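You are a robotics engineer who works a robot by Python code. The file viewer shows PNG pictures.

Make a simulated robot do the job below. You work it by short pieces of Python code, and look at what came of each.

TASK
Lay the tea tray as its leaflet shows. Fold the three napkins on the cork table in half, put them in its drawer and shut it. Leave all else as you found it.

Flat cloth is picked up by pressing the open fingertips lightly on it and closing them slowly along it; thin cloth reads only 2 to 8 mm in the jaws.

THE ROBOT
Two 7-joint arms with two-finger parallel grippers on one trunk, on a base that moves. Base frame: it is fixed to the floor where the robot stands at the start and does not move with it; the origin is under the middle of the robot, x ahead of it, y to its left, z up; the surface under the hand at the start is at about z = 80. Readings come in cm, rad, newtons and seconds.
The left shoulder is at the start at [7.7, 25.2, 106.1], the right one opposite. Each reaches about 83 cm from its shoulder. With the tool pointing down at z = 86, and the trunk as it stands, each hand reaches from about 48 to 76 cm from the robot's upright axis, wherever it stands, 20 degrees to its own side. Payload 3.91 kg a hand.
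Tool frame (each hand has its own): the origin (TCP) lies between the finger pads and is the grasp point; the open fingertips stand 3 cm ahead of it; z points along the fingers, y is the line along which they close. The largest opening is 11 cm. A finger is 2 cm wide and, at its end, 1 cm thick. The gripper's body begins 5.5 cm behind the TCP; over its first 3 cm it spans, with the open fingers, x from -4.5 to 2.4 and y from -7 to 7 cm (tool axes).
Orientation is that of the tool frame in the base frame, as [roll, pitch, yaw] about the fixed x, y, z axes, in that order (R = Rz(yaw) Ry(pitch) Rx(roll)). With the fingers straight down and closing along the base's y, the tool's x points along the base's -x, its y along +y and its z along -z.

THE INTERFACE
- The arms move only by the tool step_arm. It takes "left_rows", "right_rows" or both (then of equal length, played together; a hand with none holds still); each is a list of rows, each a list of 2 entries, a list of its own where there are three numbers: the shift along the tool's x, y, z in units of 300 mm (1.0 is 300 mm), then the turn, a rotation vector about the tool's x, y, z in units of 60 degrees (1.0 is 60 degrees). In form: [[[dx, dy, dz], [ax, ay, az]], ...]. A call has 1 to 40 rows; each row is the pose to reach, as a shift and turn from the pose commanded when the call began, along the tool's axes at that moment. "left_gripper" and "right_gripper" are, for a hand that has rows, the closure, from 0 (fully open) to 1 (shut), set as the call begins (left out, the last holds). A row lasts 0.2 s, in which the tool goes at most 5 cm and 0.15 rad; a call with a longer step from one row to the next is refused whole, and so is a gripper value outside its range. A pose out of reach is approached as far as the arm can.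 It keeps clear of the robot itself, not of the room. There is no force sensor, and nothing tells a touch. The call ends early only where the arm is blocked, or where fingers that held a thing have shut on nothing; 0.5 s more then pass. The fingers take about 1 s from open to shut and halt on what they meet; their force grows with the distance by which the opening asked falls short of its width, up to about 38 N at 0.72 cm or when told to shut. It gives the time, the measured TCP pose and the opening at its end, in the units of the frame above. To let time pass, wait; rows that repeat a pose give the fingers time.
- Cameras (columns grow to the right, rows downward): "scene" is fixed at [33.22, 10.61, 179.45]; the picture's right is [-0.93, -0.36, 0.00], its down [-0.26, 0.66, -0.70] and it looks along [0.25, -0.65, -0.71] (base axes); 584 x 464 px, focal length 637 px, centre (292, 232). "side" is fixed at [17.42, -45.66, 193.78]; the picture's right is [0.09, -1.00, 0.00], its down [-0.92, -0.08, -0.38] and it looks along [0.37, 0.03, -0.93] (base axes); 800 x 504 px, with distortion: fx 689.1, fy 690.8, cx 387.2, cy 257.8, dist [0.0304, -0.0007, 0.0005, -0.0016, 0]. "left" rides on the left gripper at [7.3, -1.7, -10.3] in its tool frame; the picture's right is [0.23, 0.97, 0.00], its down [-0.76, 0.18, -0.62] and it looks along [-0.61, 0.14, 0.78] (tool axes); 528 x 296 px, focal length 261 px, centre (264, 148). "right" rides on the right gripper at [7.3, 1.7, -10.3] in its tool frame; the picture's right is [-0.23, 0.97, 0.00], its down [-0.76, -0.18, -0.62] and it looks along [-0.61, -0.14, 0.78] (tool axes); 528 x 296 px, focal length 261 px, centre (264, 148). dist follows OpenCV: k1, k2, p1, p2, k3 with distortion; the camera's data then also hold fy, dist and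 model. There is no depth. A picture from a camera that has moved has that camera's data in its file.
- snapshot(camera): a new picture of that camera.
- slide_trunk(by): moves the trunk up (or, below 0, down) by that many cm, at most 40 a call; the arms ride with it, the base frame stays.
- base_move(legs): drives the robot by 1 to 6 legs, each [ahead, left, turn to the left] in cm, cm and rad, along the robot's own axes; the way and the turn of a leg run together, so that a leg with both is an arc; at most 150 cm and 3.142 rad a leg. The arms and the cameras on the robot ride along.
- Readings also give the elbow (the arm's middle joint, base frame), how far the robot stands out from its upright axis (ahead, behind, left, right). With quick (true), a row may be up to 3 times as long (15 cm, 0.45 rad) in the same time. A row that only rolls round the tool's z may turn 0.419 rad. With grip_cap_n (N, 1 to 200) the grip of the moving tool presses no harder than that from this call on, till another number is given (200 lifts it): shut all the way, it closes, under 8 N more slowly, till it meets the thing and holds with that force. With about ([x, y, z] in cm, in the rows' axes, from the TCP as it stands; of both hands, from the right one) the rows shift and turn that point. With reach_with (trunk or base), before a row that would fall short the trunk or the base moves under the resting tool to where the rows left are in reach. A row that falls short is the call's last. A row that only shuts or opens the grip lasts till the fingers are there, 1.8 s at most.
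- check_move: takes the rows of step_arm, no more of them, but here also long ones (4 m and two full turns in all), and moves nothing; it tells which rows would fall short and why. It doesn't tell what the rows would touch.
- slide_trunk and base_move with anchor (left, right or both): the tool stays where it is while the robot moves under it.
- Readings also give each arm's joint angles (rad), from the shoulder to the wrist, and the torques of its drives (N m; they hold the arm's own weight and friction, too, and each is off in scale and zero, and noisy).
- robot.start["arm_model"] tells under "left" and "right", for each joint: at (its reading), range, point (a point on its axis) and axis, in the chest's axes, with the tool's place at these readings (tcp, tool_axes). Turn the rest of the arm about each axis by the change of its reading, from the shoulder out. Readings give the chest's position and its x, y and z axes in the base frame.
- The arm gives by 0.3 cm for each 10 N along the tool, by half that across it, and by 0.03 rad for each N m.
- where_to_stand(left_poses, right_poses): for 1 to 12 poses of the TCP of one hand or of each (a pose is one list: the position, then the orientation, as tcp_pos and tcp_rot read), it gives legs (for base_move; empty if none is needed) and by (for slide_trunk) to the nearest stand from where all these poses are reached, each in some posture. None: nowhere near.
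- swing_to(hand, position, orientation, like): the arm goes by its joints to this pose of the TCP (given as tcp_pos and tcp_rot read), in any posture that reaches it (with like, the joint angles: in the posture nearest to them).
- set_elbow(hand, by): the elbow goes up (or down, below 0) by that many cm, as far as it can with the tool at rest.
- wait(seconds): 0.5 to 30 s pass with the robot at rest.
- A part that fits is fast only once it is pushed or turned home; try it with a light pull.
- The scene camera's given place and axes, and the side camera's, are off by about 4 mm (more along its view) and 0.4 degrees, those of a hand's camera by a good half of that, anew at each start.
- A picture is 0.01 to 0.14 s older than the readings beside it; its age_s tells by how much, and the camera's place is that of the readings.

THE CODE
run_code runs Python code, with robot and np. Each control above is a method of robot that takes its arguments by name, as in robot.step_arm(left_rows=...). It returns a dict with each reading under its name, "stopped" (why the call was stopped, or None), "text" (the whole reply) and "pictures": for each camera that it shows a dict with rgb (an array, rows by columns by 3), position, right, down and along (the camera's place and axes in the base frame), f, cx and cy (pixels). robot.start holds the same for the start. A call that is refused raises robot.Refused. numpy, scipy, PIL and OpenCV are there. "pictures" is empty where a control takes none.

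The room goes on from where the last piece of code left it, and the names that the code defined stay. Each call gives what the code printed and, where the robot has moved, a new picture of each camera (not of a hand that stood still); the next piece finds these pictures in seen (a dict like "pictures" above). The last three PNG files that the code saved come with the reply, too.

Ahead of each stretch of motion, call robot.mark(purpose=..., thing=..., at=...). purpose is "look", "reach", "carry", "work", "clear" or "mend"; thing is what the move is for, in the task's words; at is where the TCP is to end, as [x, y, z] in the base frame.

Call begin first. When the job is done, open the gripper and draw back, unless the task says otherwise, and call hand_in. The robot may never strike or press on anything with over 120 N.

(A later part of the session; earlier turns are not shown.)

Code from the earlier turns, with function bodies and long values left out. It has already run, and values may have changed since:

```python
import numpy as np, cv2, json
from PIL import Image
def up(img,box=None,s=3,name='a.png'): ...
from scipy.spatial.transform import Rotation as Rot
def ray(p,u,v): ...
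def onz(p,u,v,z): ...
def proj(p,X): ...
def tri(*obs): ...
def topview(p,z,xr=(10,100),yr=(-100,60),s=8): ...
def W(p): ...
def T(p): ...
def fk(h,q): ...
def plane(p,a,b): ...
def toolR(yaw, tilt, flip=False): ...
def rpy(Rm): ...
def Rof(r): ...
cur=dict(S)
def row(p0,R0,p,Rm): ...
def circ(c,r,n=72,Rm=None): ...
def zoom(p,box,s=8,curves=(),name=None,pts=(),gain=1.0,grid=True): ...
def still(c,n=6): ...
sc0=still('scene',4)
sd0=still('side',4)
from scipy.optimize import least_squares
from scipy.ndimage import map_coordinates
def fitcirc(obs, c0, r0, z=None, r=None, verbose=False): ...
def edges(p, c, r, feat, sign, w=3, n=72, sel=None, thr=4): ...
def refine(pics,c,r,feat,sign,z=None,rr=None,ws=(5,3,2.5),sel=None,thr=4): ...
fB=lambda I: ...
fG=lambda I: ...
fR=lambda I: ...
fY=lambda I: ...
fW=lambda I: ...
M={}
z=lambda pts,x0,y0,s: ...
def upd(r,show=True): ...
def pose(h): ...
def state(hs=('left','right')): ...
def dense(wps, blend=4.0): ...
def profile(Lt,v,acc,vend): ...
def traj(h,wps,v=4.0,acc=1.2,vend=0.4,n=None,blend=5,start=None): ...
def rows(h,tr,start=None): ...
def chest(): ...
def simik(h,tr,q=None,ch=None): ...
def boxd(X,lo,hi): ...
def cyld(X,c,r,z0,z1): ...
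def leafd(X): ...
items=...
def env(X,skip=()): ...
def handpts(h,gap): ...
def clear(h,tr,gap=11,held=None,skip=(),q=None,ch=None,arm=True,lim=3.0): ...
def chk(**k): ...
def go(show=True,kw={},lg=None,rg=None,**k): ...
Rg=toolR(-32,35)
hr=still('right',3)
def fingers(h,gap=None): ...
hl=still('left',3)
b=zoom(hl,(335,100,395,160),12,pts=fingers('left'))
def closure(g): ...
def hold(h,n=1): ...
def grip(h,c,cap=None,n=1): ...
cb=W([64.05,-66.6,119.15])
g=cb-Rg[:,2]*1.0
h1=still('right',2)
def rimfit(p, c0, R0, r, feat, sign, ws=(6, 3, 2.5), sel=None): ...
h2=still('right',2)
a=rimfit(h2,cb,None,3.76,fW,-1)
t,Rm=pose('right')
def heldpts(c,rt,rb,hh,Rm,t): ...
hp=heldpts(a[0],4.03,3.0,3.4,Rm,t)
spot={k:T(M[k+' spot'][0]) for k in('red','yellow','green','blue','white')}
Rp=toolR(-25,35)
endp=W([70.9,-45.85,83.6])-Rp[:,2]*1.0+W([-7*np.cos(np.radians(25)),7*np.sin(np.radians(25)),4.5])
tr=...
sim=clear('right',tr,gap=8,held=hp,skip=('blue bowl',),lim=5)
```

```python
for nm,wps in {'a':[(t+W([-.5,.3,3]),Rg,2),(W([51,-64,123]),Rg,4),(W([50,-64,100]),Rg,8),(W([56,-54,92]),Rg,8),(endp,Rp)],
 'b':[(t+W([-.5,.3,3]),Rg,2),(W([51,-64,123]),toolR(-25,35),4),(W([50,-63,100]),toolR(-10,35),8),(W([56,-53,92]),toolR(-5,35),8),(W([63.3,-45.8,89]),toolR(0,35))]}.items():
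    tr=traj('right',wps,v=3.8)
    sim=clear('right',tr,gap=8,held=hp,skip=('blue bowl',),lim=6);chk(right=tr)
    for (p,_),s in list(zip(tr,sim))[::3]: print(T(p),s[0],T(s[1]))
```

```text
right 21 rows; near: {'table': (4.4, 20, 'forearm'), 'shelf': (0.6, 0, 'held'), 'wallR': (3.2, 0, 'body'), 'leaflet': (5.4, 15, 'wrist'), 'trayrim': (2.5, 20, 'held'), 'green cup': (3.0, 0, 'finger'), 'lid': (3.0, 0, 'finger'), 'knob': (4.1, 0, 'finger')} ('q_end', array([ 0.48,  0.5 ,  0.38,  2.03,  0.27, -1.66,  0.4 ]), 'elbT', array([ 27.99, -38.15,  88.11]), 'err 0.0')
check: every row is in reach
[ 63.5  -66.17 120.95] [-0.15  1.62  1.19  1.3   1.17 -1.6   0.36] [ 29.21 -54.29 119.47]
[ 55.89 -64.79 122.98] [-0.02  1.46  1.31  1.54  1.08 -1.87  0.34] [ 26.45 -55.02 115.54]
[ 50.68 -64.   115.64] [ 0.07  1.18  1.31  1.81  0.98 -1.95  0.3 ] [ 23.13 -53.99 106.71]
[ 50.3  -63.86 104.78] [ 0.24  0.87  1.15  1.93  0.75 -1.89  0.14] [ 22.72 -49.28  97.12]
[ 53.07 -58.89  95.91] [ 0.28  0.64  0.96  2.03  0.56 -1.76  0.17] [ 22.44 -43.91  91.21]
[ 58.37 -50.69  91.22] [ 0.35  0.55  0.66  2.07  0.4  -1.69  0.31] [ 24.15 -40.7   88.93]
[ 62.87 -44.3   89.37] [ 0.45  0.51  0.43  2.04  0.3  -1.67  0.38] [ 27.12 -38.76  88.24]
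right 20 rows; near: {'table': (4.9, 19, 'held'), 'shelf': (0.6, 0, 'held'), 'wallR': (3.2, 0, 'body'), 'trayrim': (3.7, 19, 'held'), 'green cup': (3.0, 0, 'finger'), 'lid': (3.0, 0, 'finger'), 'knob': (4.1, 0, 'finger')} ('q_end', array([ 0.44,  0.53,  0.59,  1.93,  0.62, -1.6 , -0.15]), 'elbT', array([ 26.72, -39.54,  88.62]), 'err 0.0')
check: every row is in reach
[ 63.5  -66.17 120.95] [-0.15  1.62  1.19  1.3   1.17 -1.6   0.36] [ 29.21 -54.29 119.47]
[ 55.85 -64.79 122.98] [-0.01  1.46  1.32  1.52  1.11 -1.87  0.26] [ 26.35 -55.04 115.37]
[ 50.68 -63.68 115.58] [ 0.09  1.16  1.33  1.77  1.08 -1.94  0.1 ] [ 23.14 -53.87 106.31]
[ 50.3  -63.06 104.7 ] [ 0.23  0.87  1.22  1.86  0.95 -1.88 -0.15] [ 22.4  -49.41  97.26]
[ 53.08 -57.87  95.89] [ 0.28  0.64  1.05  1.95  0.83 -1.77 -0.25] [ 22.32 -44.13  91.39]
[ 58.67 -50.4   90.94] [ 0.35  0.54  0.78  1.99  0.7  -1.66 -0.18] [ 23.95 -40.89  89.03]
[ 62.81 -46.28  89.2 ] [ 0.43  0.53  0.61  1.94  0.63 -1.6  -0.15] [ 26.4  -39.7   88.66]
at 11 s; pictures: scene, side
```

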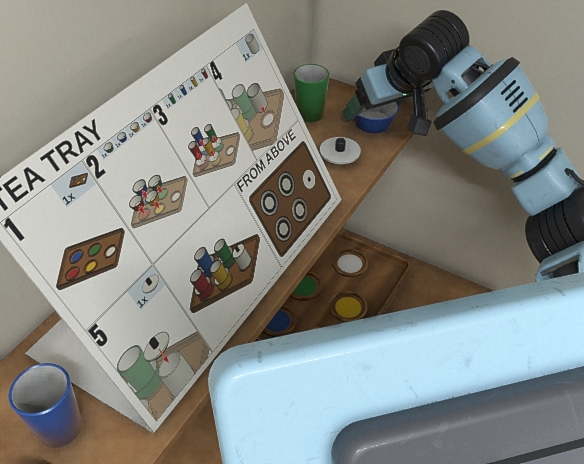

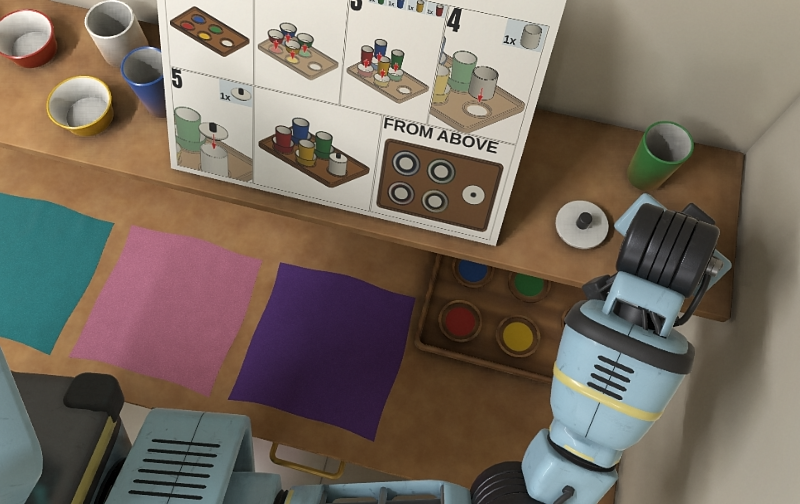

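```python
Rp=toolR(-20,35)
endp=W([70.9,-45.85,83.6])-Rp[:,2]*1.0+W([-4.5,-.5,4.5])
tr=traj('right',[(t+W([-.5,.3,3]),Rg,2),(W([51,-63,123]),toolR(-28,35),4),(W([50,-61,100]),Rp,8),(W([56,-52,92]),Rp,8),(endp,Rp)],v=3.8)
sim=clear('right',tr,gap=8,held=hp,skip=('blue bowl',),lim=6);chk(right=tr)
robot.mark(purpose='carry',thing='blue bowl',at=list(W([70.4,-45.7,84.4])))
go(right=tr)
h3=still('right',3);sd3=still('side',3)
zoom(h3,(0,0,528,296),2.5,[circ(W(s),2.5) for s in spot.values()],name='a.png',gain=1.2)
```

```text
right 20 rows; near: {'table': (3.3, 19, 'forearm'), 'shelf': (0.6, 0, 'held'), 'wallR': (3.2, 0, 'body'), 'leaflet': (5.4, 15, 'wrist'), 'trayrim': (4.0, 19, 'finger'), 'green cup': (3.0, 0, 'finger'), 'lid': (3.1, 0, 'finger'), 'knob': (4.1, 0, 'finger')} ('q_end', array([ 0.56,  0.47,  0.49,  1.9 ,  0.31, -1.62,  0.15]), 'elbT', array([ 29.98, -37.12,  88.13]), 'err 0.0')
check: every row is in reach
   right joints allow a turn about the tool's z of : [5.411, -4.014]
right miss [-0.02  0.12  0.07] 0.004 rad
right T [ 65.84 -46.03  88.99] tilt 34.9 yaw(y-axis) -19.9 gap 7.8 q [ 0.33  0.95  0.23  1.9   0.65 -1.36  0.64] elbowT [ 26.26 -49.06  97.6 ]
baseT [11.25  1.95] headT 9.3 chestT [ 14.69   2.42 117.3 ] bow 24.0 [-42.6, 8.8] [51.0, 28.0, 65.0, 62.0] t 15.5
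at 16 s; pictures: scene, right, side, a.png
```

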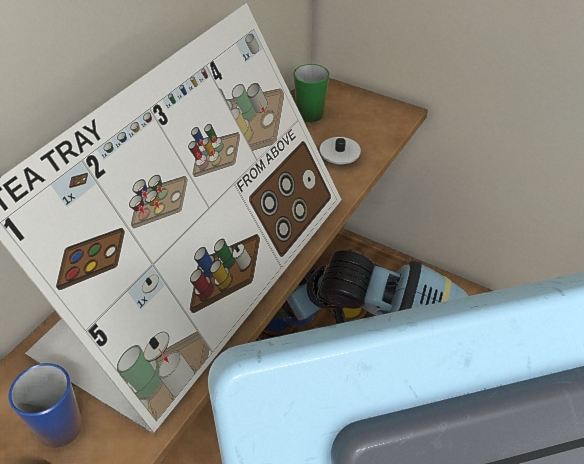

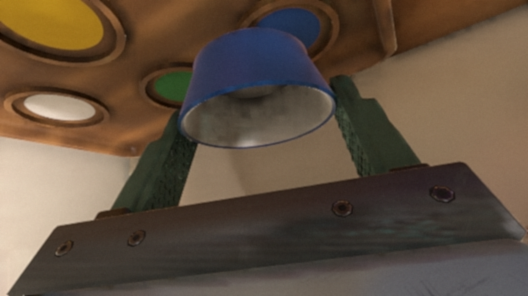

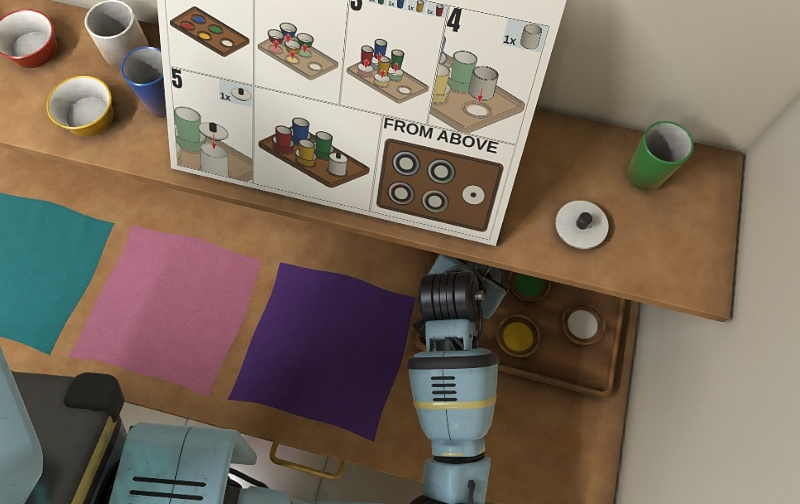

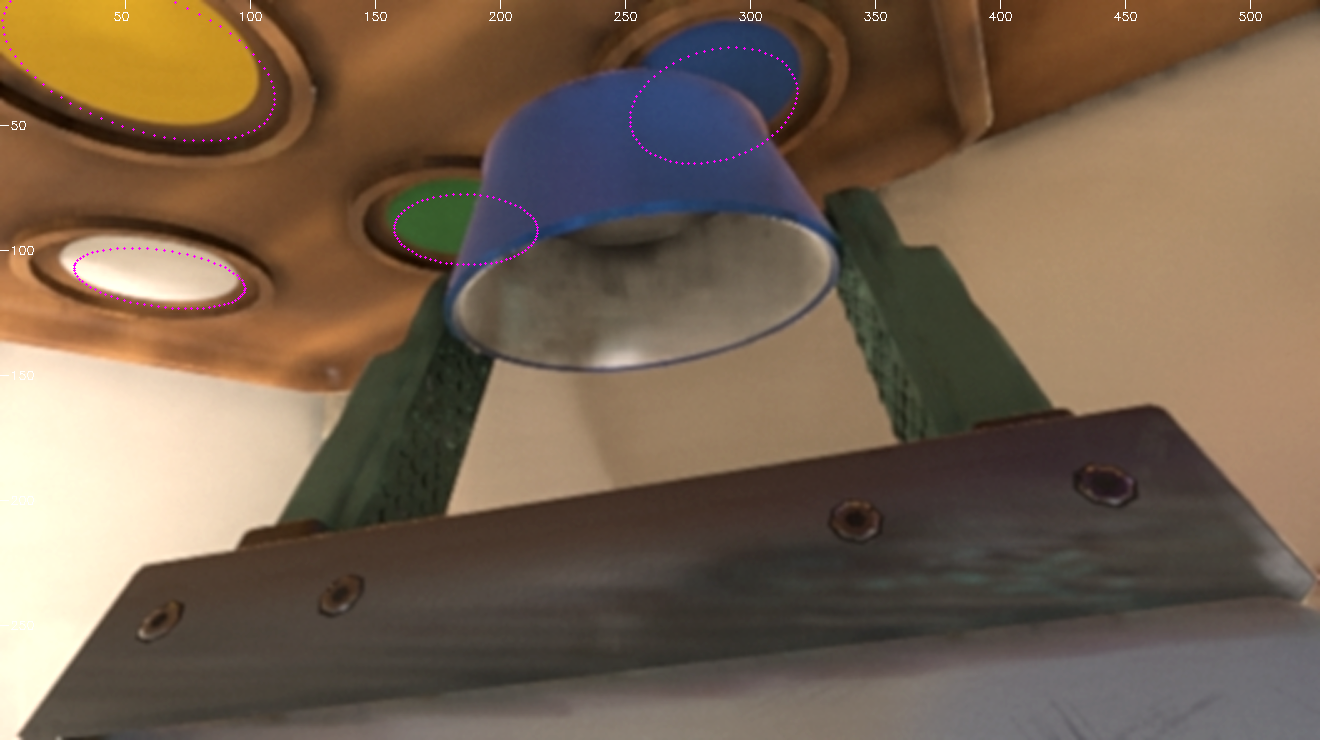

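```python
def edgeobs(pc,X,feat,sign,w,sel=None,thr=3):
    F=feat(pc['rgb'].astype(float));uv=proj(pc,X);tg=np.roll(uv,-1,0)-np.roll(uv,1,0)
    nm=np.stack([tg[:,1],-tg[:,0]],1);nm/=np.linalg.norm(nm,axis=1)[:,None];nm*=np.sign(np.sum(nm*(uv-uv.mean(0)),1))[:,None];t=np.arange(-w,w+.01,.25);ob=[]
    dep=(X-pc['position'])@pc['along']
    for i in range(len(X)):
        if dep[i]<2 or (sel is not None and not sel(X[i],uv[i])): continue
        q=uv[i]+t[:,None]*nm[i]
        if q.min()<1 or q[:,0].max()>F.shape[1]-1 or q[:,1].max()>F.shape[0]-1: continue
        v=map_coordinates(F,[q[:,1]-.5,q[:,0]-.5],order=1);gg=sign*np.convolve(v,[1,1,1,0,-1,-1,-1],'same')/3;gg[:3]=0;gg[-3:]=0;k=np.argmax(gg)
        if gg[k]<thr or k<=3 or k>=len(t)-4: continue
        ww=np.clip(gg[k-3:k+4]-0.6*gg[k],0,None);ob.append((i,uv[i]+nm[i]*np.sum(ww*t[k-3:k+4])/ww.sum(),nm[i]))
    return ob
def rigidfit(pc,circles,d0=(0,0,0),ws=(12,6,3,2.5),sel=None,rotw=150,name=None,gain=1.2,extra=()):
    # circles: (centre,r,feat,sign); fits shift and a small turn about the camera
    x=np.r_[np.array(d0,float),0,0,0];o=np.array(pc['position'])
    mv=lambda X,x:(X+x[:3]-o)@Rot.from_rotvec(x[3:]).as_matrix().T+o
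    for w in ws:
        obs=[(circ(c,r),edgeobs(pc,mv(circ(c,r),x),f,s,w,sel)) for c,r,f,s in circles]
        def F(x):
            out=[]
            for X,ob in obs:
                if ob: U=proj(pc,mv(X,x));out+=[(U[i]-u)@n for i,u,n in ob]
            return np.r_[out,x[3:]*rotw]
        s=least_squares(F,x,loss='soft_l1',f_scale=.4,x_scale=[1,1,1,.05,.05,.05]);x=s.x
    print('fit shiftT',T(x[:3]),'rot deg',np.degrees(x[3:]),'med px %.2f'%np.median(np.abs(s.fun)),[len(ob) for _,ob in obs])
    if name:
        im=zoom(pc,(0,0,528,296),2.5,[mv(circ(c,r),x) for c,r,f,s in circles]+list(extra),gain=gain)
        for _,ob in obs:
            for i,u,n in ob: cv2.circle(im,(int(u[0]*2.5),int(u[1]*2.5)),2,(0,255,0),-1)
        Image.fromarray(im).save(name)
    return lambda X:mv(np.array(X,float),x)
def maskof(pc,hullpts_list,grow=4):
    m=np.zeros((296,528),np.uint8)
    for X in hullpts_list: cv2.fillConvexPoly(m,cv2.convexHull(np.clip(proj(pc,X),-2000,2000).astype(np.int32)),1)
    cv2.fillPoly(m,[np.array([(0,296),(55,222),(465,158),(528,200),(528,296)])],1)
    m=cv2.dilate(m,np.ones((2*grow+1,2*grow+1),np.uint8))
    return lambda X,uv: 0<=uv[0]<528 and 0<=uv[1]<296 and not m[int(uv[1]),int(uv[0])]
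def fingerhulls(h):
    p,Rm=pose(h);g=cur[h+'_finger_gap']/2
    return [np.array([p+Rm@np.array([x,s*(g+y),zz]) for x in(-1,1) for y,zz in((0,3),(1,3),(1.6,1),(0,-5),(1.8,-5))]) for s in(-1,1)]
for k in spot: spot[k][2]=80.5
sf={'red':fR,'yellow':fY,'green':fG,'blue':fB,'white':fW}
t,Rm=pose('right');a=rimfit(h3,t+Rm@np.array([.22,-.2,.91]),None,3.76,fW,-1);print('bowl',a,'in tool',Rm.T@(a[0]-t))
sel=maskof(h3,fingerhulls('right')+[np.vstack([circ(a[0],4.03),circ(a[0]-[0,0,3.4],3)])])
cs=[(W(spot[k]),2.5,sf[k],-1) for k in('yellow','green','blue','white')]
mv=rigidfit(h3,cs,W([0,0,-.8]),sel=sel,name='a.png');print({k:T(mv(W(spot[k]))) for k in spot})
mv2=rigidfit(h3,cs,W([0,0,-.8]),sel=sel,rotw=1e4);print({k:T(mv2(W(spot[k]))) for k in spot})
zoom(h3,(170,0,360,160),6,[circ(a[0],3.76),circ(a[0]-[0,0,3.3],2.95),mv(circ(W(spot['blue'])+[0,0,.4],3.3)),mv(circ(W(spot['blue'])+[0,0,.4],3.75))],name='b.png',gain=1.5)
```

```text
bowl (array([ 57.38, -56.32,  88.25]), array([0.09, 1.49]), 0.23071586070718003, 67) in tool [ 0.4  -0.17  0.62]
fit shiftT [-0.72  0.36 -0.2 ] rot deg [-0.6   0.1   0.55] med px 0.18 [41, 31, 33, 72]
{'red': array([ 60.23, -45.45,  80.36]), 'yellow': array([ 60.16, -55.47,  80.46]), 'green': array([ 70.19, -55.49,  80.46]), 'blue': array([ 70.25, -45.47,  80.36]), 'white': array([ 65.09, -65.66,  80.57])}
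fit shiftT [-0.61  0.42  0.09] rot deg [-0.  0.  0.] med px 0.57 [41, 30, 8, 72]
{'red': array([ 60.29, -45.31,  80.59]), 'yellow': array([ 60.13, -55.32,  80.59]), 'green': array([ 70.15, -55.44,  80.59]), 'blue': array([ 70.31, -45.42,  80.59]), 'white': array([ 64.96, -65.56,  80.59])}
at 16 s; pictures: a.png, b.png
```

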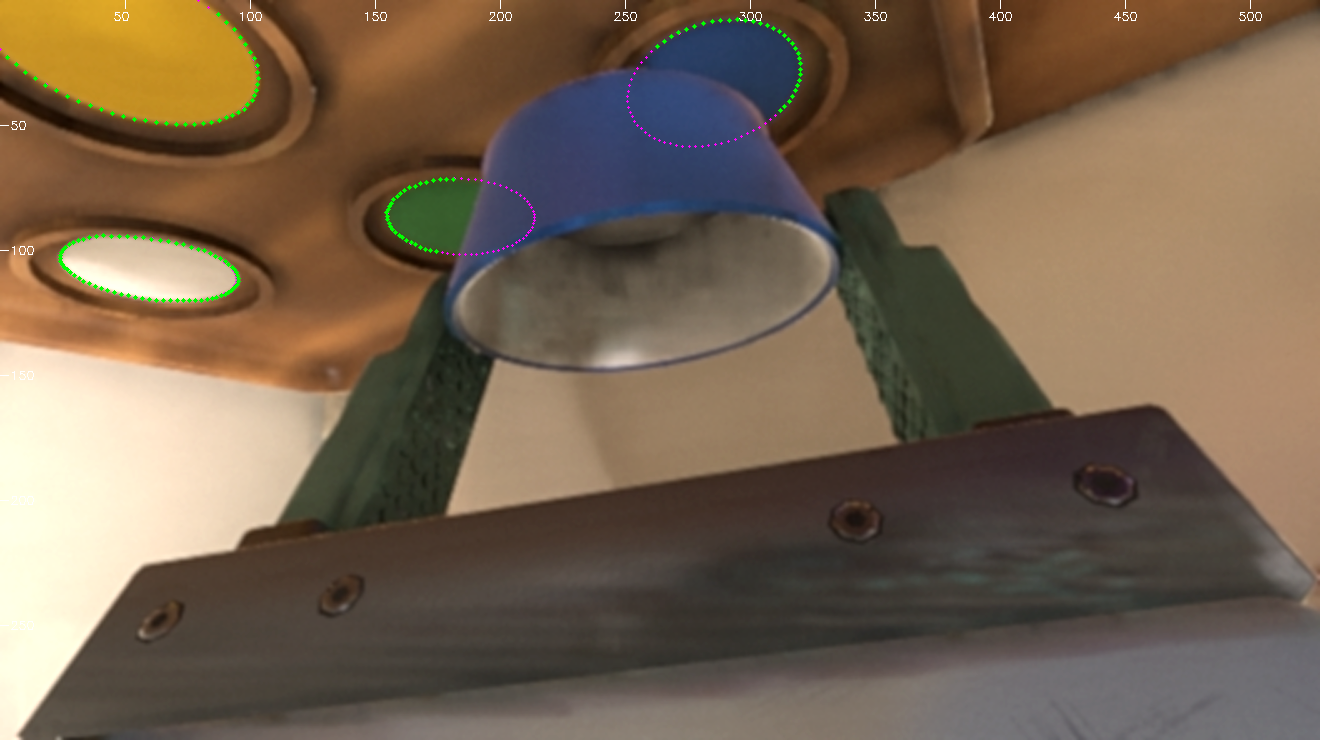

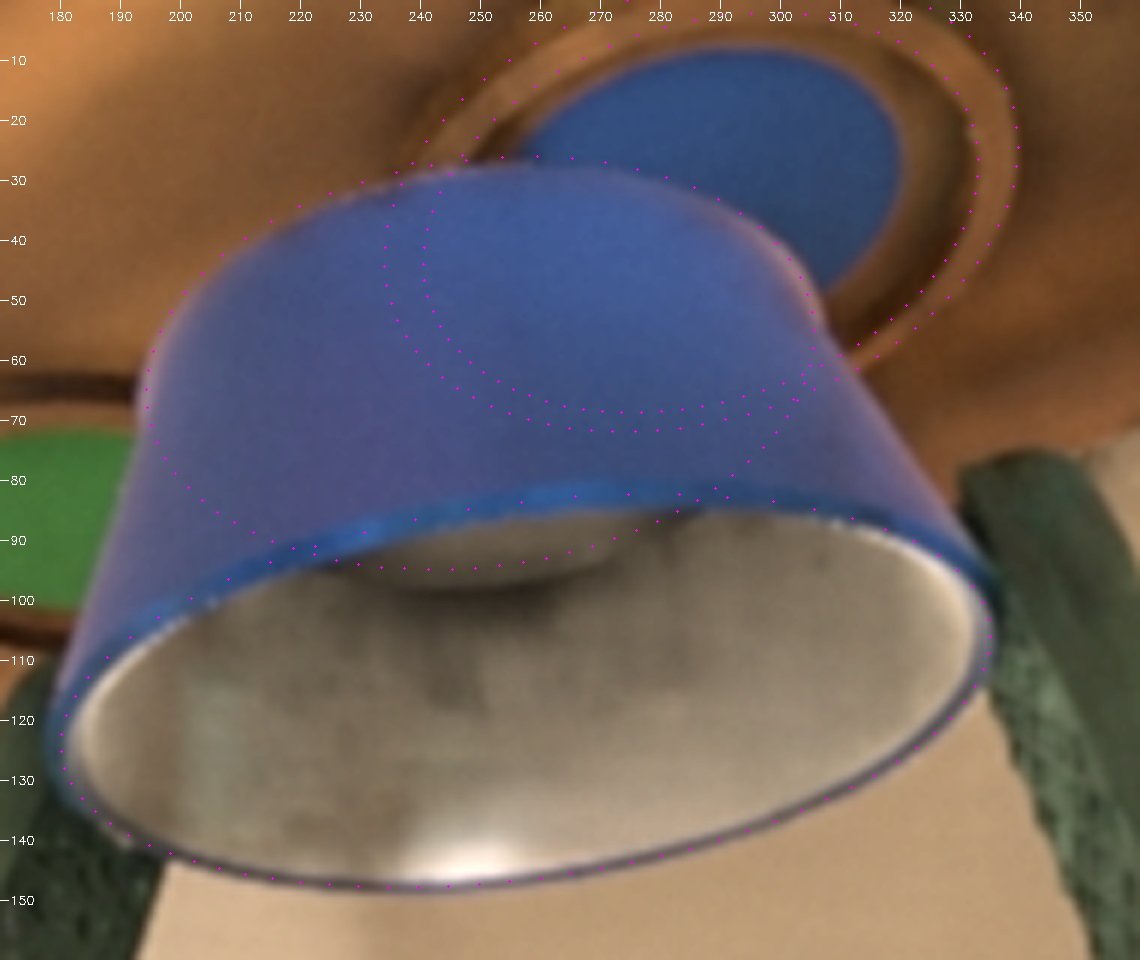

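```python
off=np.array([.22,-.2,.91]);tgt=mv(W(spot['blue']))+[0,0,3.42]
g=tgt-Rp@off
tr=traj('right',[(g+[0,0,2.8],Rp,2.5),(g+[0,0,.9],Rp)],v=2.0)
clear('right',tr,gap=8,held=hp,skip=('blue bowl',),lim=6)
go(right=tr)
h4=still('right',3);t,Rm=pose('right');cb=t+Rm@off
sel=maskof(h4,fingerhulls('right')+[np.vstack([circ(cb,4.03),circ(cb-[0,0,3.4],3)])])
cs=[(mv(W(spot[k])),2.5,sf[k],-1) for k in('yellow','green','white')]
m4=rigidfit(h4,cs,sel=sel,ws=(5,3,2.5),rotw=400,name='a.png');bs=m4(mv(W(spot['blue'])));print('bowl-spot',T(cb-bs))
zoom(h4,(170,0,360,160),6,[circ(cb,3.76),circ(cb-[0,0,3.3],2.95),circ(bs+[0,0,.4],3.3),circ(bs+[0,0,.4],3.75)],name='b.png',gain=1.5)
zoom(still('side',3),(400,230,560,330),8,name='c.png',gain=1.8);
```

```text
right 5 rows; near: {'table': (1.5, 4, 'held'), 'shelf': (5.1, 0, 'wrist'), 'trayrim': (0.6, 4, 'finger')} ('q_end', array([ 0.52,  0.9 ,  0.03,  1.72,  0.57, -1.29,  0.63]), 'elbT', array([ 29.8 , -47.13,  96.3 ]), 'err 0.0')
   right joints allow a turn about the tool's z of : [5.061, -4.014]
right miss [-0.09 -0.02 -0.03] 0.007 rad
right T [ 69.91 -45.18  85.52] tilt 34.9 yaw(y-axis) -19.7 gap 7.8 q [ 0.51  0.9   0.04  1.72  0.57 -1.28  0.62] elbowT [ 29.71 -47.07  96.18]
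baseT [11.25  1.95] headT 9.3 chestT [ 14.68   2.41 117.3 ] bow 24.0 [-42.6, 8.8] [55.0, 28.0, 65.0, 62.0] t 16.8
fit shiftT [-0.06 -0.06 -0.  ] rot deg [-0.03  0.02  0.29] med px 0.19 [0, 55, 30]
bowl-spot [-0.06 -0.    4.29]
at 17 s; pictures: scene, right, side, a.png, b.png, c.png
```

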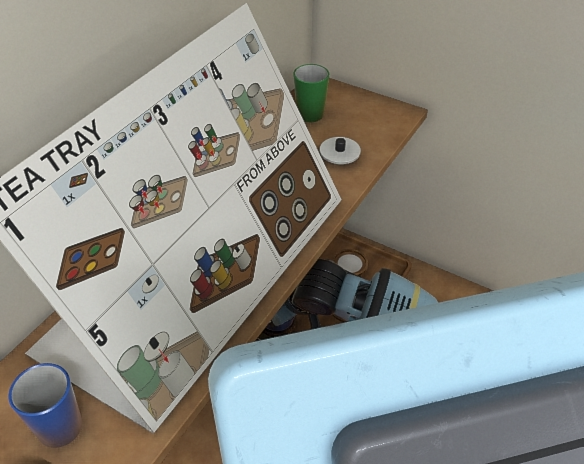

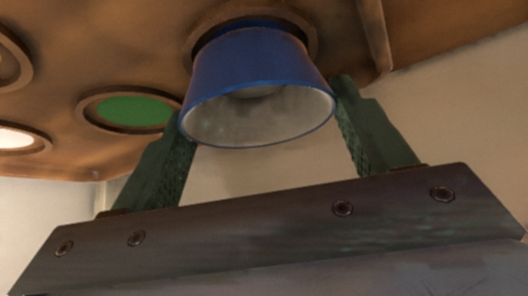

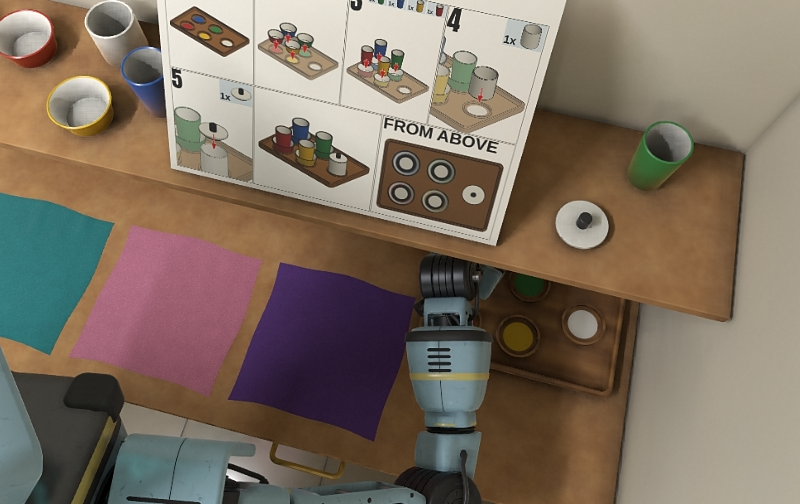

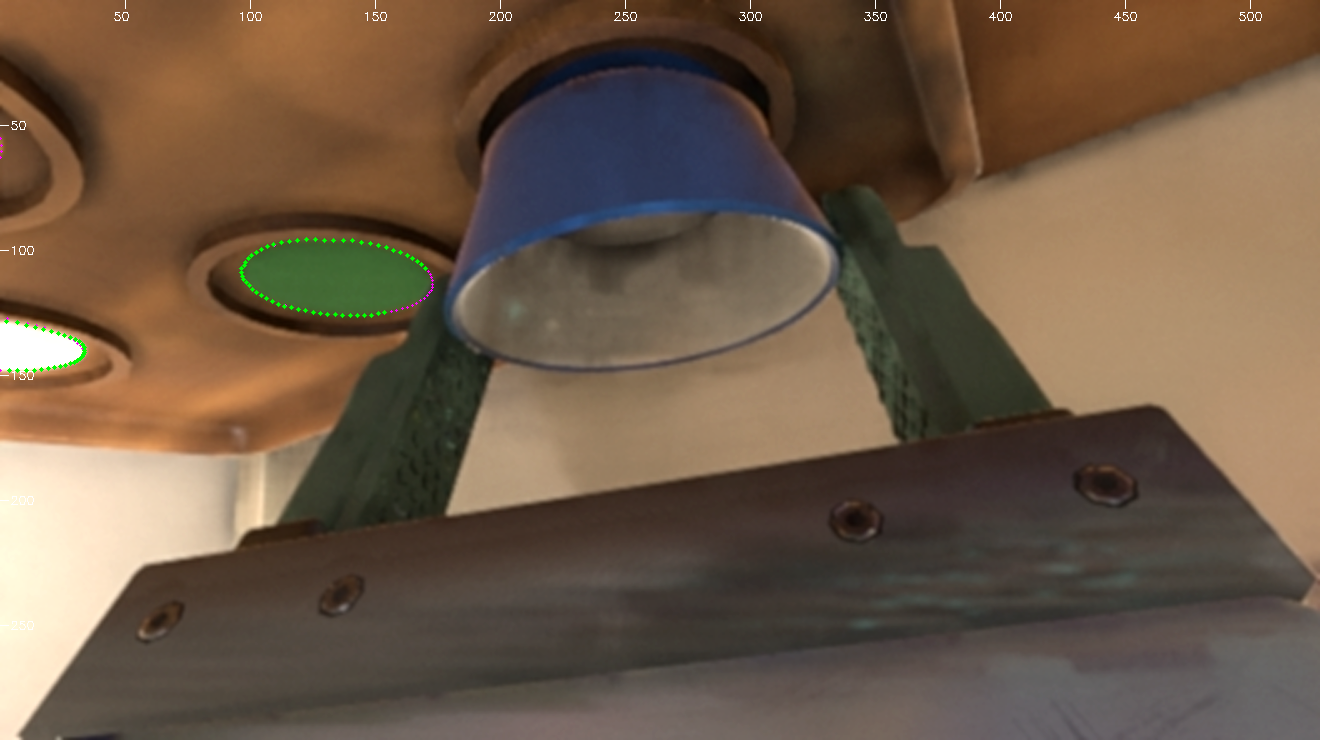

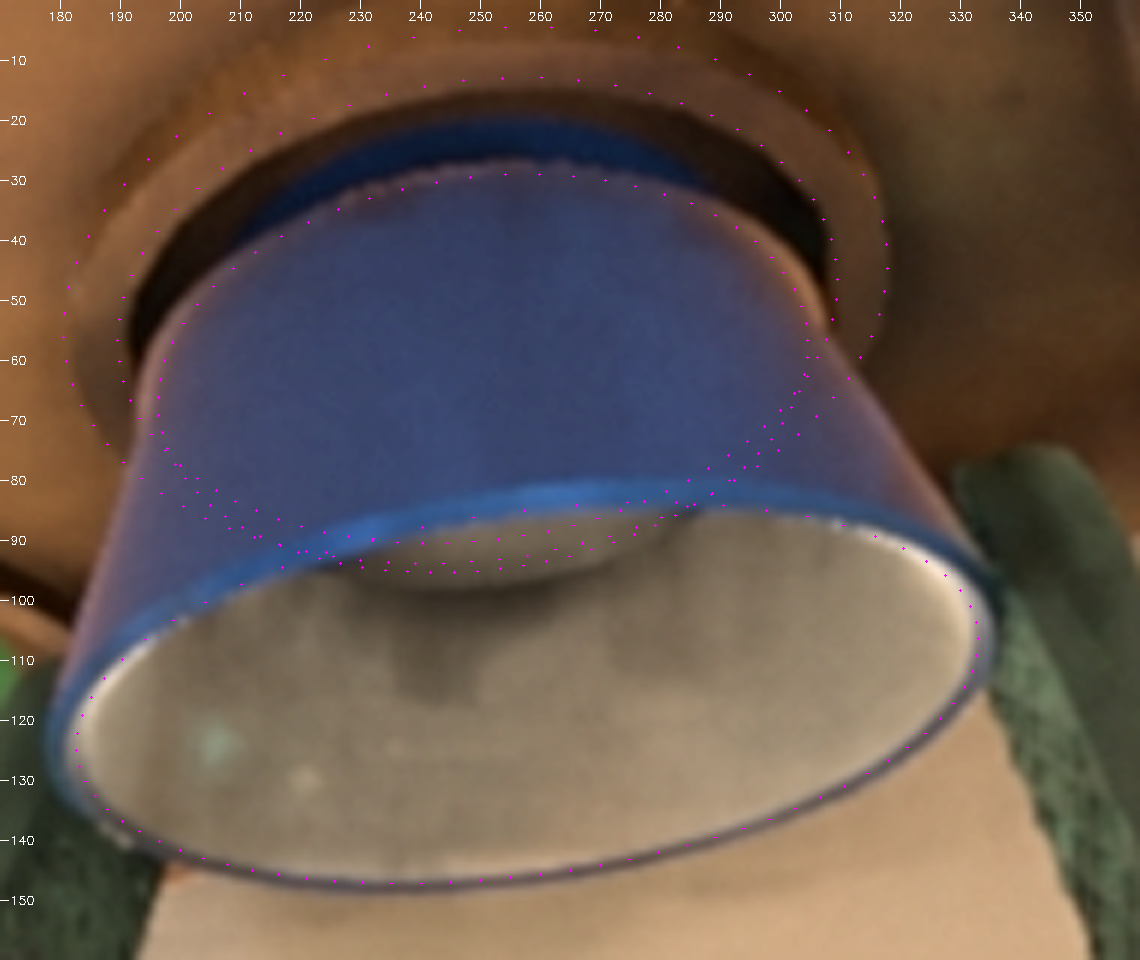

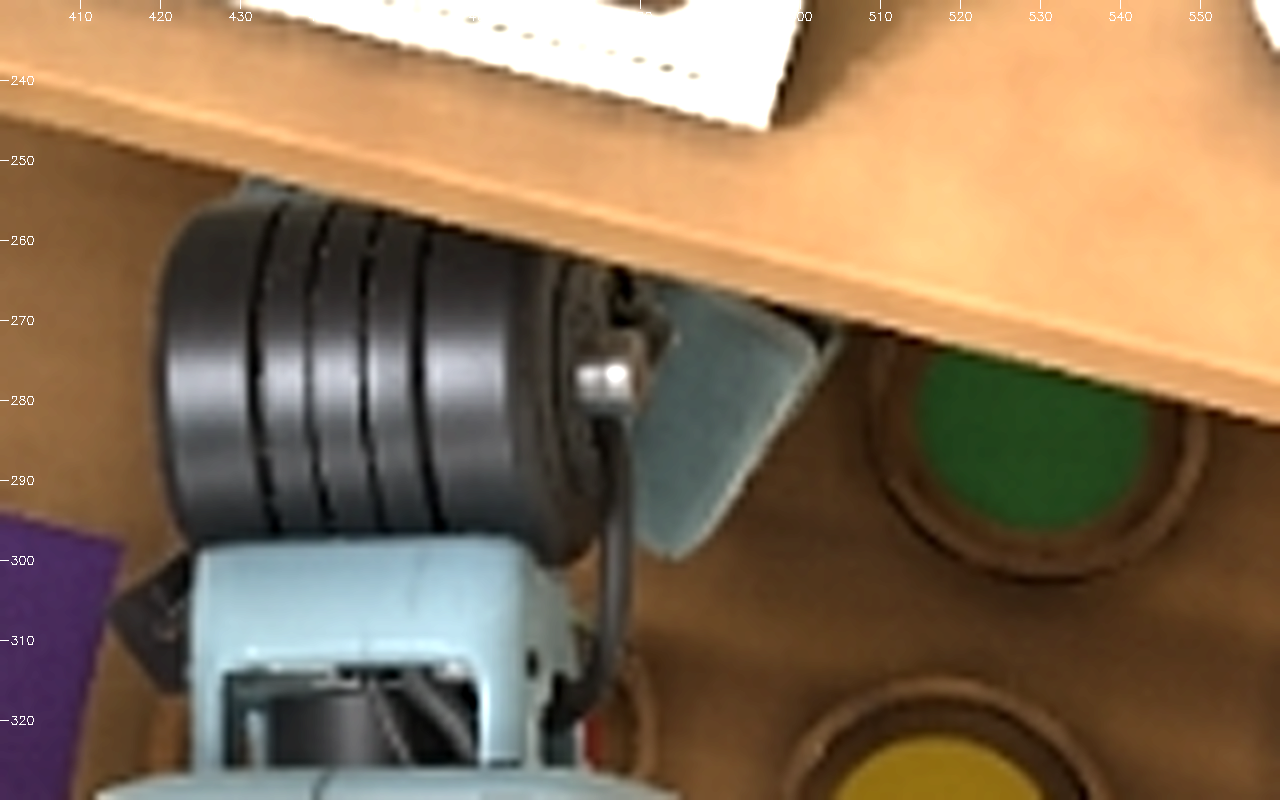

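```python
print('rim inner',[T(onz(sd0,u,v,82)) for u,v in[(420.8,340),(440,254.7)]])
t,Rm=pose('right');d=bs+[0,0,3.38]-cb
tr=traj('right',[(t+d,Rm)],v=0.6,vend=.25);print(len(tr))
go(right=tr)
h5=still('right',3);t,Rm=pose('right');cb=t+Rm@off
zoom(h5,(170,0,360,160),6,[circ(cb,3.76),circ(cb-[0,0,3.3],2.95),circ(bs+[0,0,.45],3.25),circ(bs+[0,0,.45],3.75)],name='b.png',gain=1.5);print(cur['right_joint torques'],T(cb-bs))
```

```text
rim inner [array([ 55.68, -39.97,  82.  ]), array([ 71.46, -39.67,  82.  ])]
2
   right joints allow a turn about the tool's z of : [5.061, -4.014]
right miss [-0.02  0.    0.1 ] 0.002 rad
right T [ 69.95 -45.17  84.71] tilt 35.0 yaw(y-axis) -19.8 gap 7.8 q [ 0.5   0.89  0.04  1.71  0.56 -1.26  0.62] elbowT [ 29.56 -46.9   95.9 ]
baseT [11.25  1.95] headT 9.3 chestT [ 14.67   2.43 117.3 ] bow 24.0 [-42.6, 8.8] [55.0, 28.0, 65.0, 62.0] t 17.5
[8.84, 12.58, 6.98, 3.86, -0.25, 0.44, -0.07] [-0.01  0.    3.48]
at 18 s; pictures: scene, right, side, b.png
```

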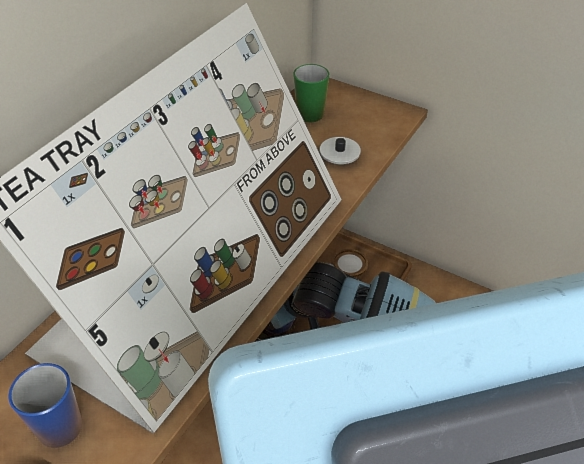

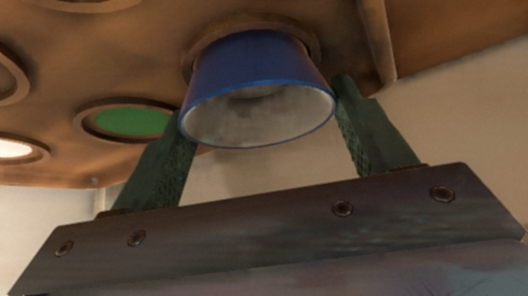

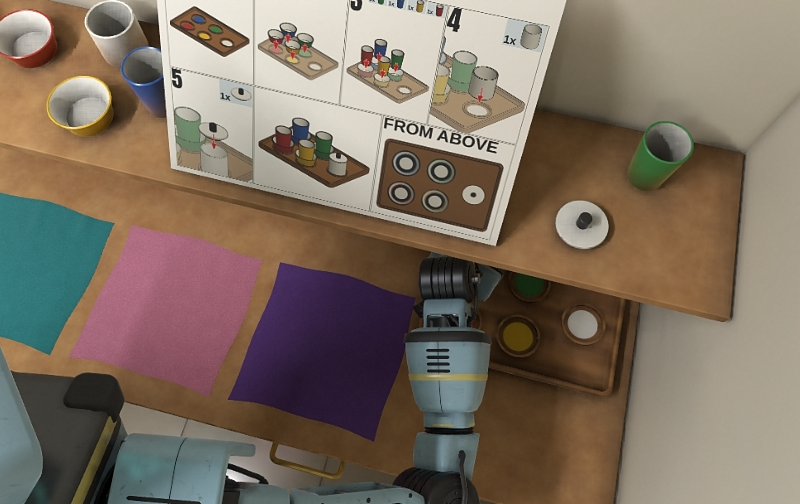

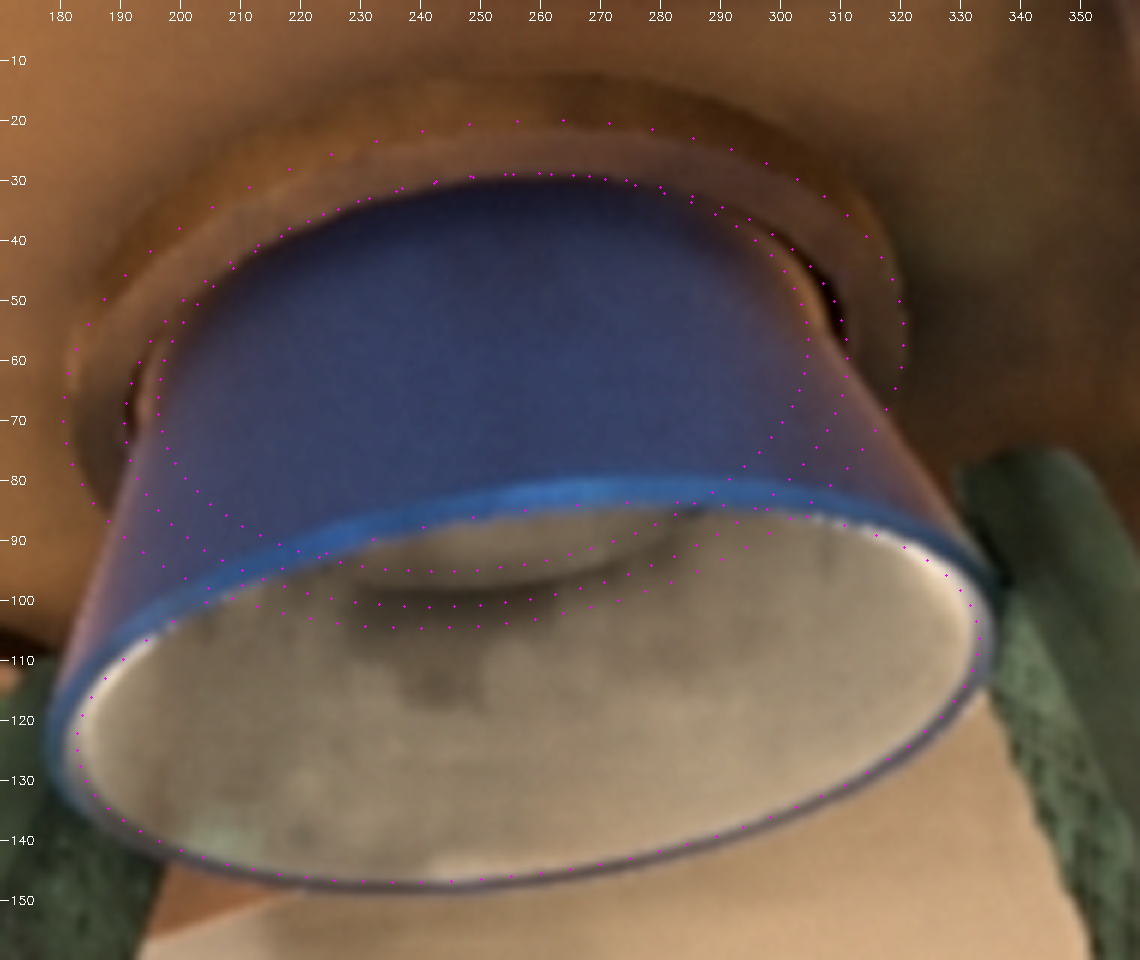

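```python
robot.mark(purpose='clear',thing='blue bowl',at=list(W([60,-41,95])))
grip('right',closure(9.3))
h6=still('right',2);print('moved px',np.abs(h6['rgb'][25:150,200:310].astype(float)-h5['rgb'][25:150,200:310]).mean())
def gray(p): return cv2.cvtColor(p['rgb'],cv2.COLOR_RGB2GRAY).astype(np.float32)
print(cv2.phaseCorrelate(gray(h5)[70:160,205:315],gray(h6)[70:160,205:315]))
del items['blue bowl'];items['t blue bowl']=(T(bs)[:2],4.03,80.4,84.0);placed={'blue':T(bs)}
# head corner from two stands
pA=dict(sc0);pB=dict(sc0);pB['position']=sc0['position']-np.array([11,0,0])
print('head corner (base at 0)',tri((pA,408,440),(pB,211,378)))
t,Rm=pose('right')
Rl=toolR(42,35)
tr=traj('right',[(t-Rm[:,2]*7,Rm,3),(W([51,-40,95]),Rm,8),(W([50,-22,114]),toolR(5,35),10),(W([52,0,127]),toolR(30,35),8),(W([58,11,129]),Rl)],v=4.2)
sim=clear('right',tr,gap=9.3,lim=6);chk(right=tr)
for (p,_),s in list(zip(tr,sim))[::3]: print(T(p),s[0],T(s[1]))
```

```text
gap 9.29 None
moved px 5.477454545454545
((0.055700992897961044, 1.4121612179521037), 0.7823929980286846)
head corner (base at 0) (array([ 33.21,  -5.52, 148.88]), [0.17, 0.17])
right 25 rows; near: {'table': (2.6, 0, 'finger'), 'shelf': (3.6, 15, 'finger'), 'leaflet': (4.3, 3, 'wrist'), 'trayrim': (0.2, 0, 'finger'), 't blue bowl': (0.4, 0, 'finger')} ('q_end', array([ 2.24,  0.2 , -0.97,  1.64,  1.38, -1.81,  0.83]), 'elbT', array([ 52.54, -21.01, 126.26]), 'err 4.2')
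check: right hand would fall short: row 8, 9, 10, 11, 12, 13, 14, 15, 16, 17, 18, 19, 20, 21, 22, 23, 24, 25 (row 8: joint 4 at its end (1 is at the shoulder); short by 3.7 cm and 0.052 rad; another posture of the arm reaches the last pose; with reach_with the robot looks for a place from which the rows are in reach)
[ 69.36 -44.98  85.42] [ 0.48  0.9   0.05  1.75  0.57 -1.29  0.63] [ 29.17 -47.21  96.13]
[ 62.7  -42.96  91.37] [ 0.24  0.96  0.3   2.09  0.65 -1.46  0.74] [ 24.75 -49.66  98.  ]
[ 52.56 -38.88  96.11] [-0.03  0.88  0.62  2.5   0.73 -1.68  0.79] [ 18.54 -49.58  97.54]
[ 50.49 -30.81 104.7 ] [ 0.49  1.14  0.38  2.51  1.14 -1.89  0.96] [ 29.21 -51.9  103.96]
[ 50.28 -22.04 113.08] [ 1.61  1.13 -0.49  2.51  1.48 -2.    1.24] [ 40.67 -48.66 113.17]
[ 50.91 -12.03 119.89] [ 2.04  0.81 -0.8   2.42  1.58 -2.01  1.36] [ 48.3  -40.53 119.85]
[ 52.19  -1.52 125.81] [ 2.19  0.49 -0.88  2.12  1.53 -1.98  1.23] [ 51.94 -30.67 124.36]
[ 56.03   7.39 128.34] [ 2.22  0.28 -0.95  1.8   1.41 -1.87  0.96] [ 52.65 -23.78 125.8 ]
[ 58.  11. 129.] [ 2.24  0.2  -0.97  1.64  1.38 -1.81  0.83] [ 52.54 -21.01 126.26]
at 18 s; pictures: scene, right, side
```

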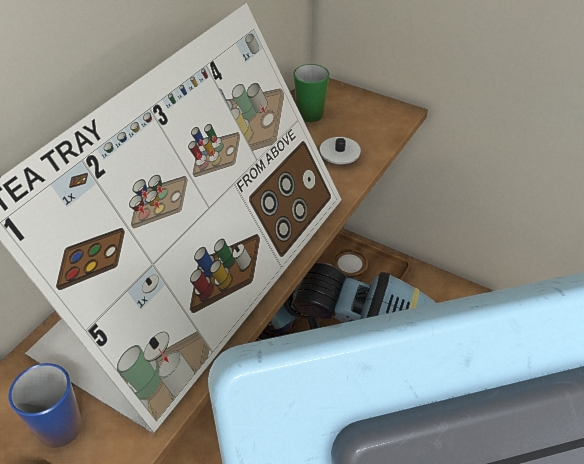

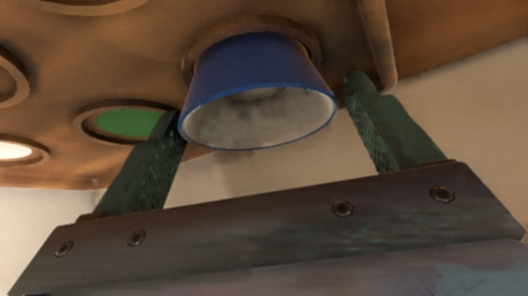

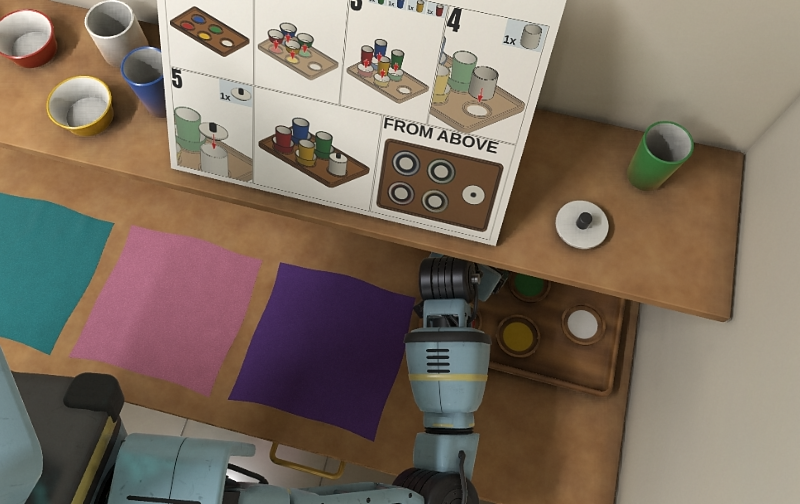

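```python
print('skirting',[T(onz(hl,u,v,0)) for u,v in[(208,17),(300,64),(384,105)]])
print('plinth',[T(onz(hl,u,v,0)) for u,v in[(392,106),(450,62),(520,8)]])
zoom(hl,(180,0,528,260),3.5,name='a.png')
t,Rm=pose('right')
Rl=toolR(0,35)
tr=traj('right',[(t-Rm[:,2]*7,Rm,3),(W([52,-50,97]),toolR(-10,35),8),(W([51,-50,116]),toolR(-5,35),8),(W([53,-42,128]),Rl)],v=4.2)
sim=clear('right',tr,gap=9.3,lim=6);chk(right=tr)
for (p,_),s in list(zip(tr,sim))[::3]: print(T(p),s[0],T(s[1]))
```

```text
skirting [array([81.27, 45.21,  0.  ]), array([80.44, 87.31,  0.  ]), array([ 78.61, 135.86,   0.  ])]
plinth [array([ 77.11, 139.69,   0.  ]), array([ 48.33, 141.73,   0.  ]), array([ 22.88, 143.19,  -0.  ])]
right 17 rows; near: {'table': (2.6, 0, 'finger'), 'shelf': (3.6, 11, 'finger'), 'leaflet': (3.8, 3, 'wrist'), 'trayrim': (0.3, 0, 'finger'), 't blue bowl': (0.4, 0, 'finger')} ('q_end', array([ 0.03,  1.58,  1.37,  1.99,  1.65, -1.95,  0.56]), 'elbT', array([ 27.81, -54.65, 119.3 ]), 'err 0.0')
check: every row is in reach
[ 69.34 -44.97  85.46] [ 0.48  0.9   0.05  1.75  0.57 -1.29  0.63] [ 29.16 -47.23  96.14]
[ 62.57 -45.39  92.  ] [ 0.17  0.99  0.4   2.05  0.72 -1.41  0.64] [ 23.66 -50.44  99.  ]
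[ 53.22 -49.41  98.81] [-0.15  0.86  0.99  2.23  1.01 -1.56  0.33] [ 15.91 -50.17  98.92]
[ 51.3  -49.9  110.99] [-0.08  1.06  1.28  2.19  1.3  -1.83  0.32] [ 19.82 -53.13 104.03]
[ 52.   -45.98 122.02] [ 0.    1.37  1.36  2.08  1.53 -1.95  0.47] [ 25.17 -55.05 112.94]
[ 52.9  -42.41 127.38] [ 0.03  1.56  1.37  2.    1.64 -1.95  0.56] [ 27.56 -54.75 118.64]
at 18 s; pictures: scene, side, a.png
```

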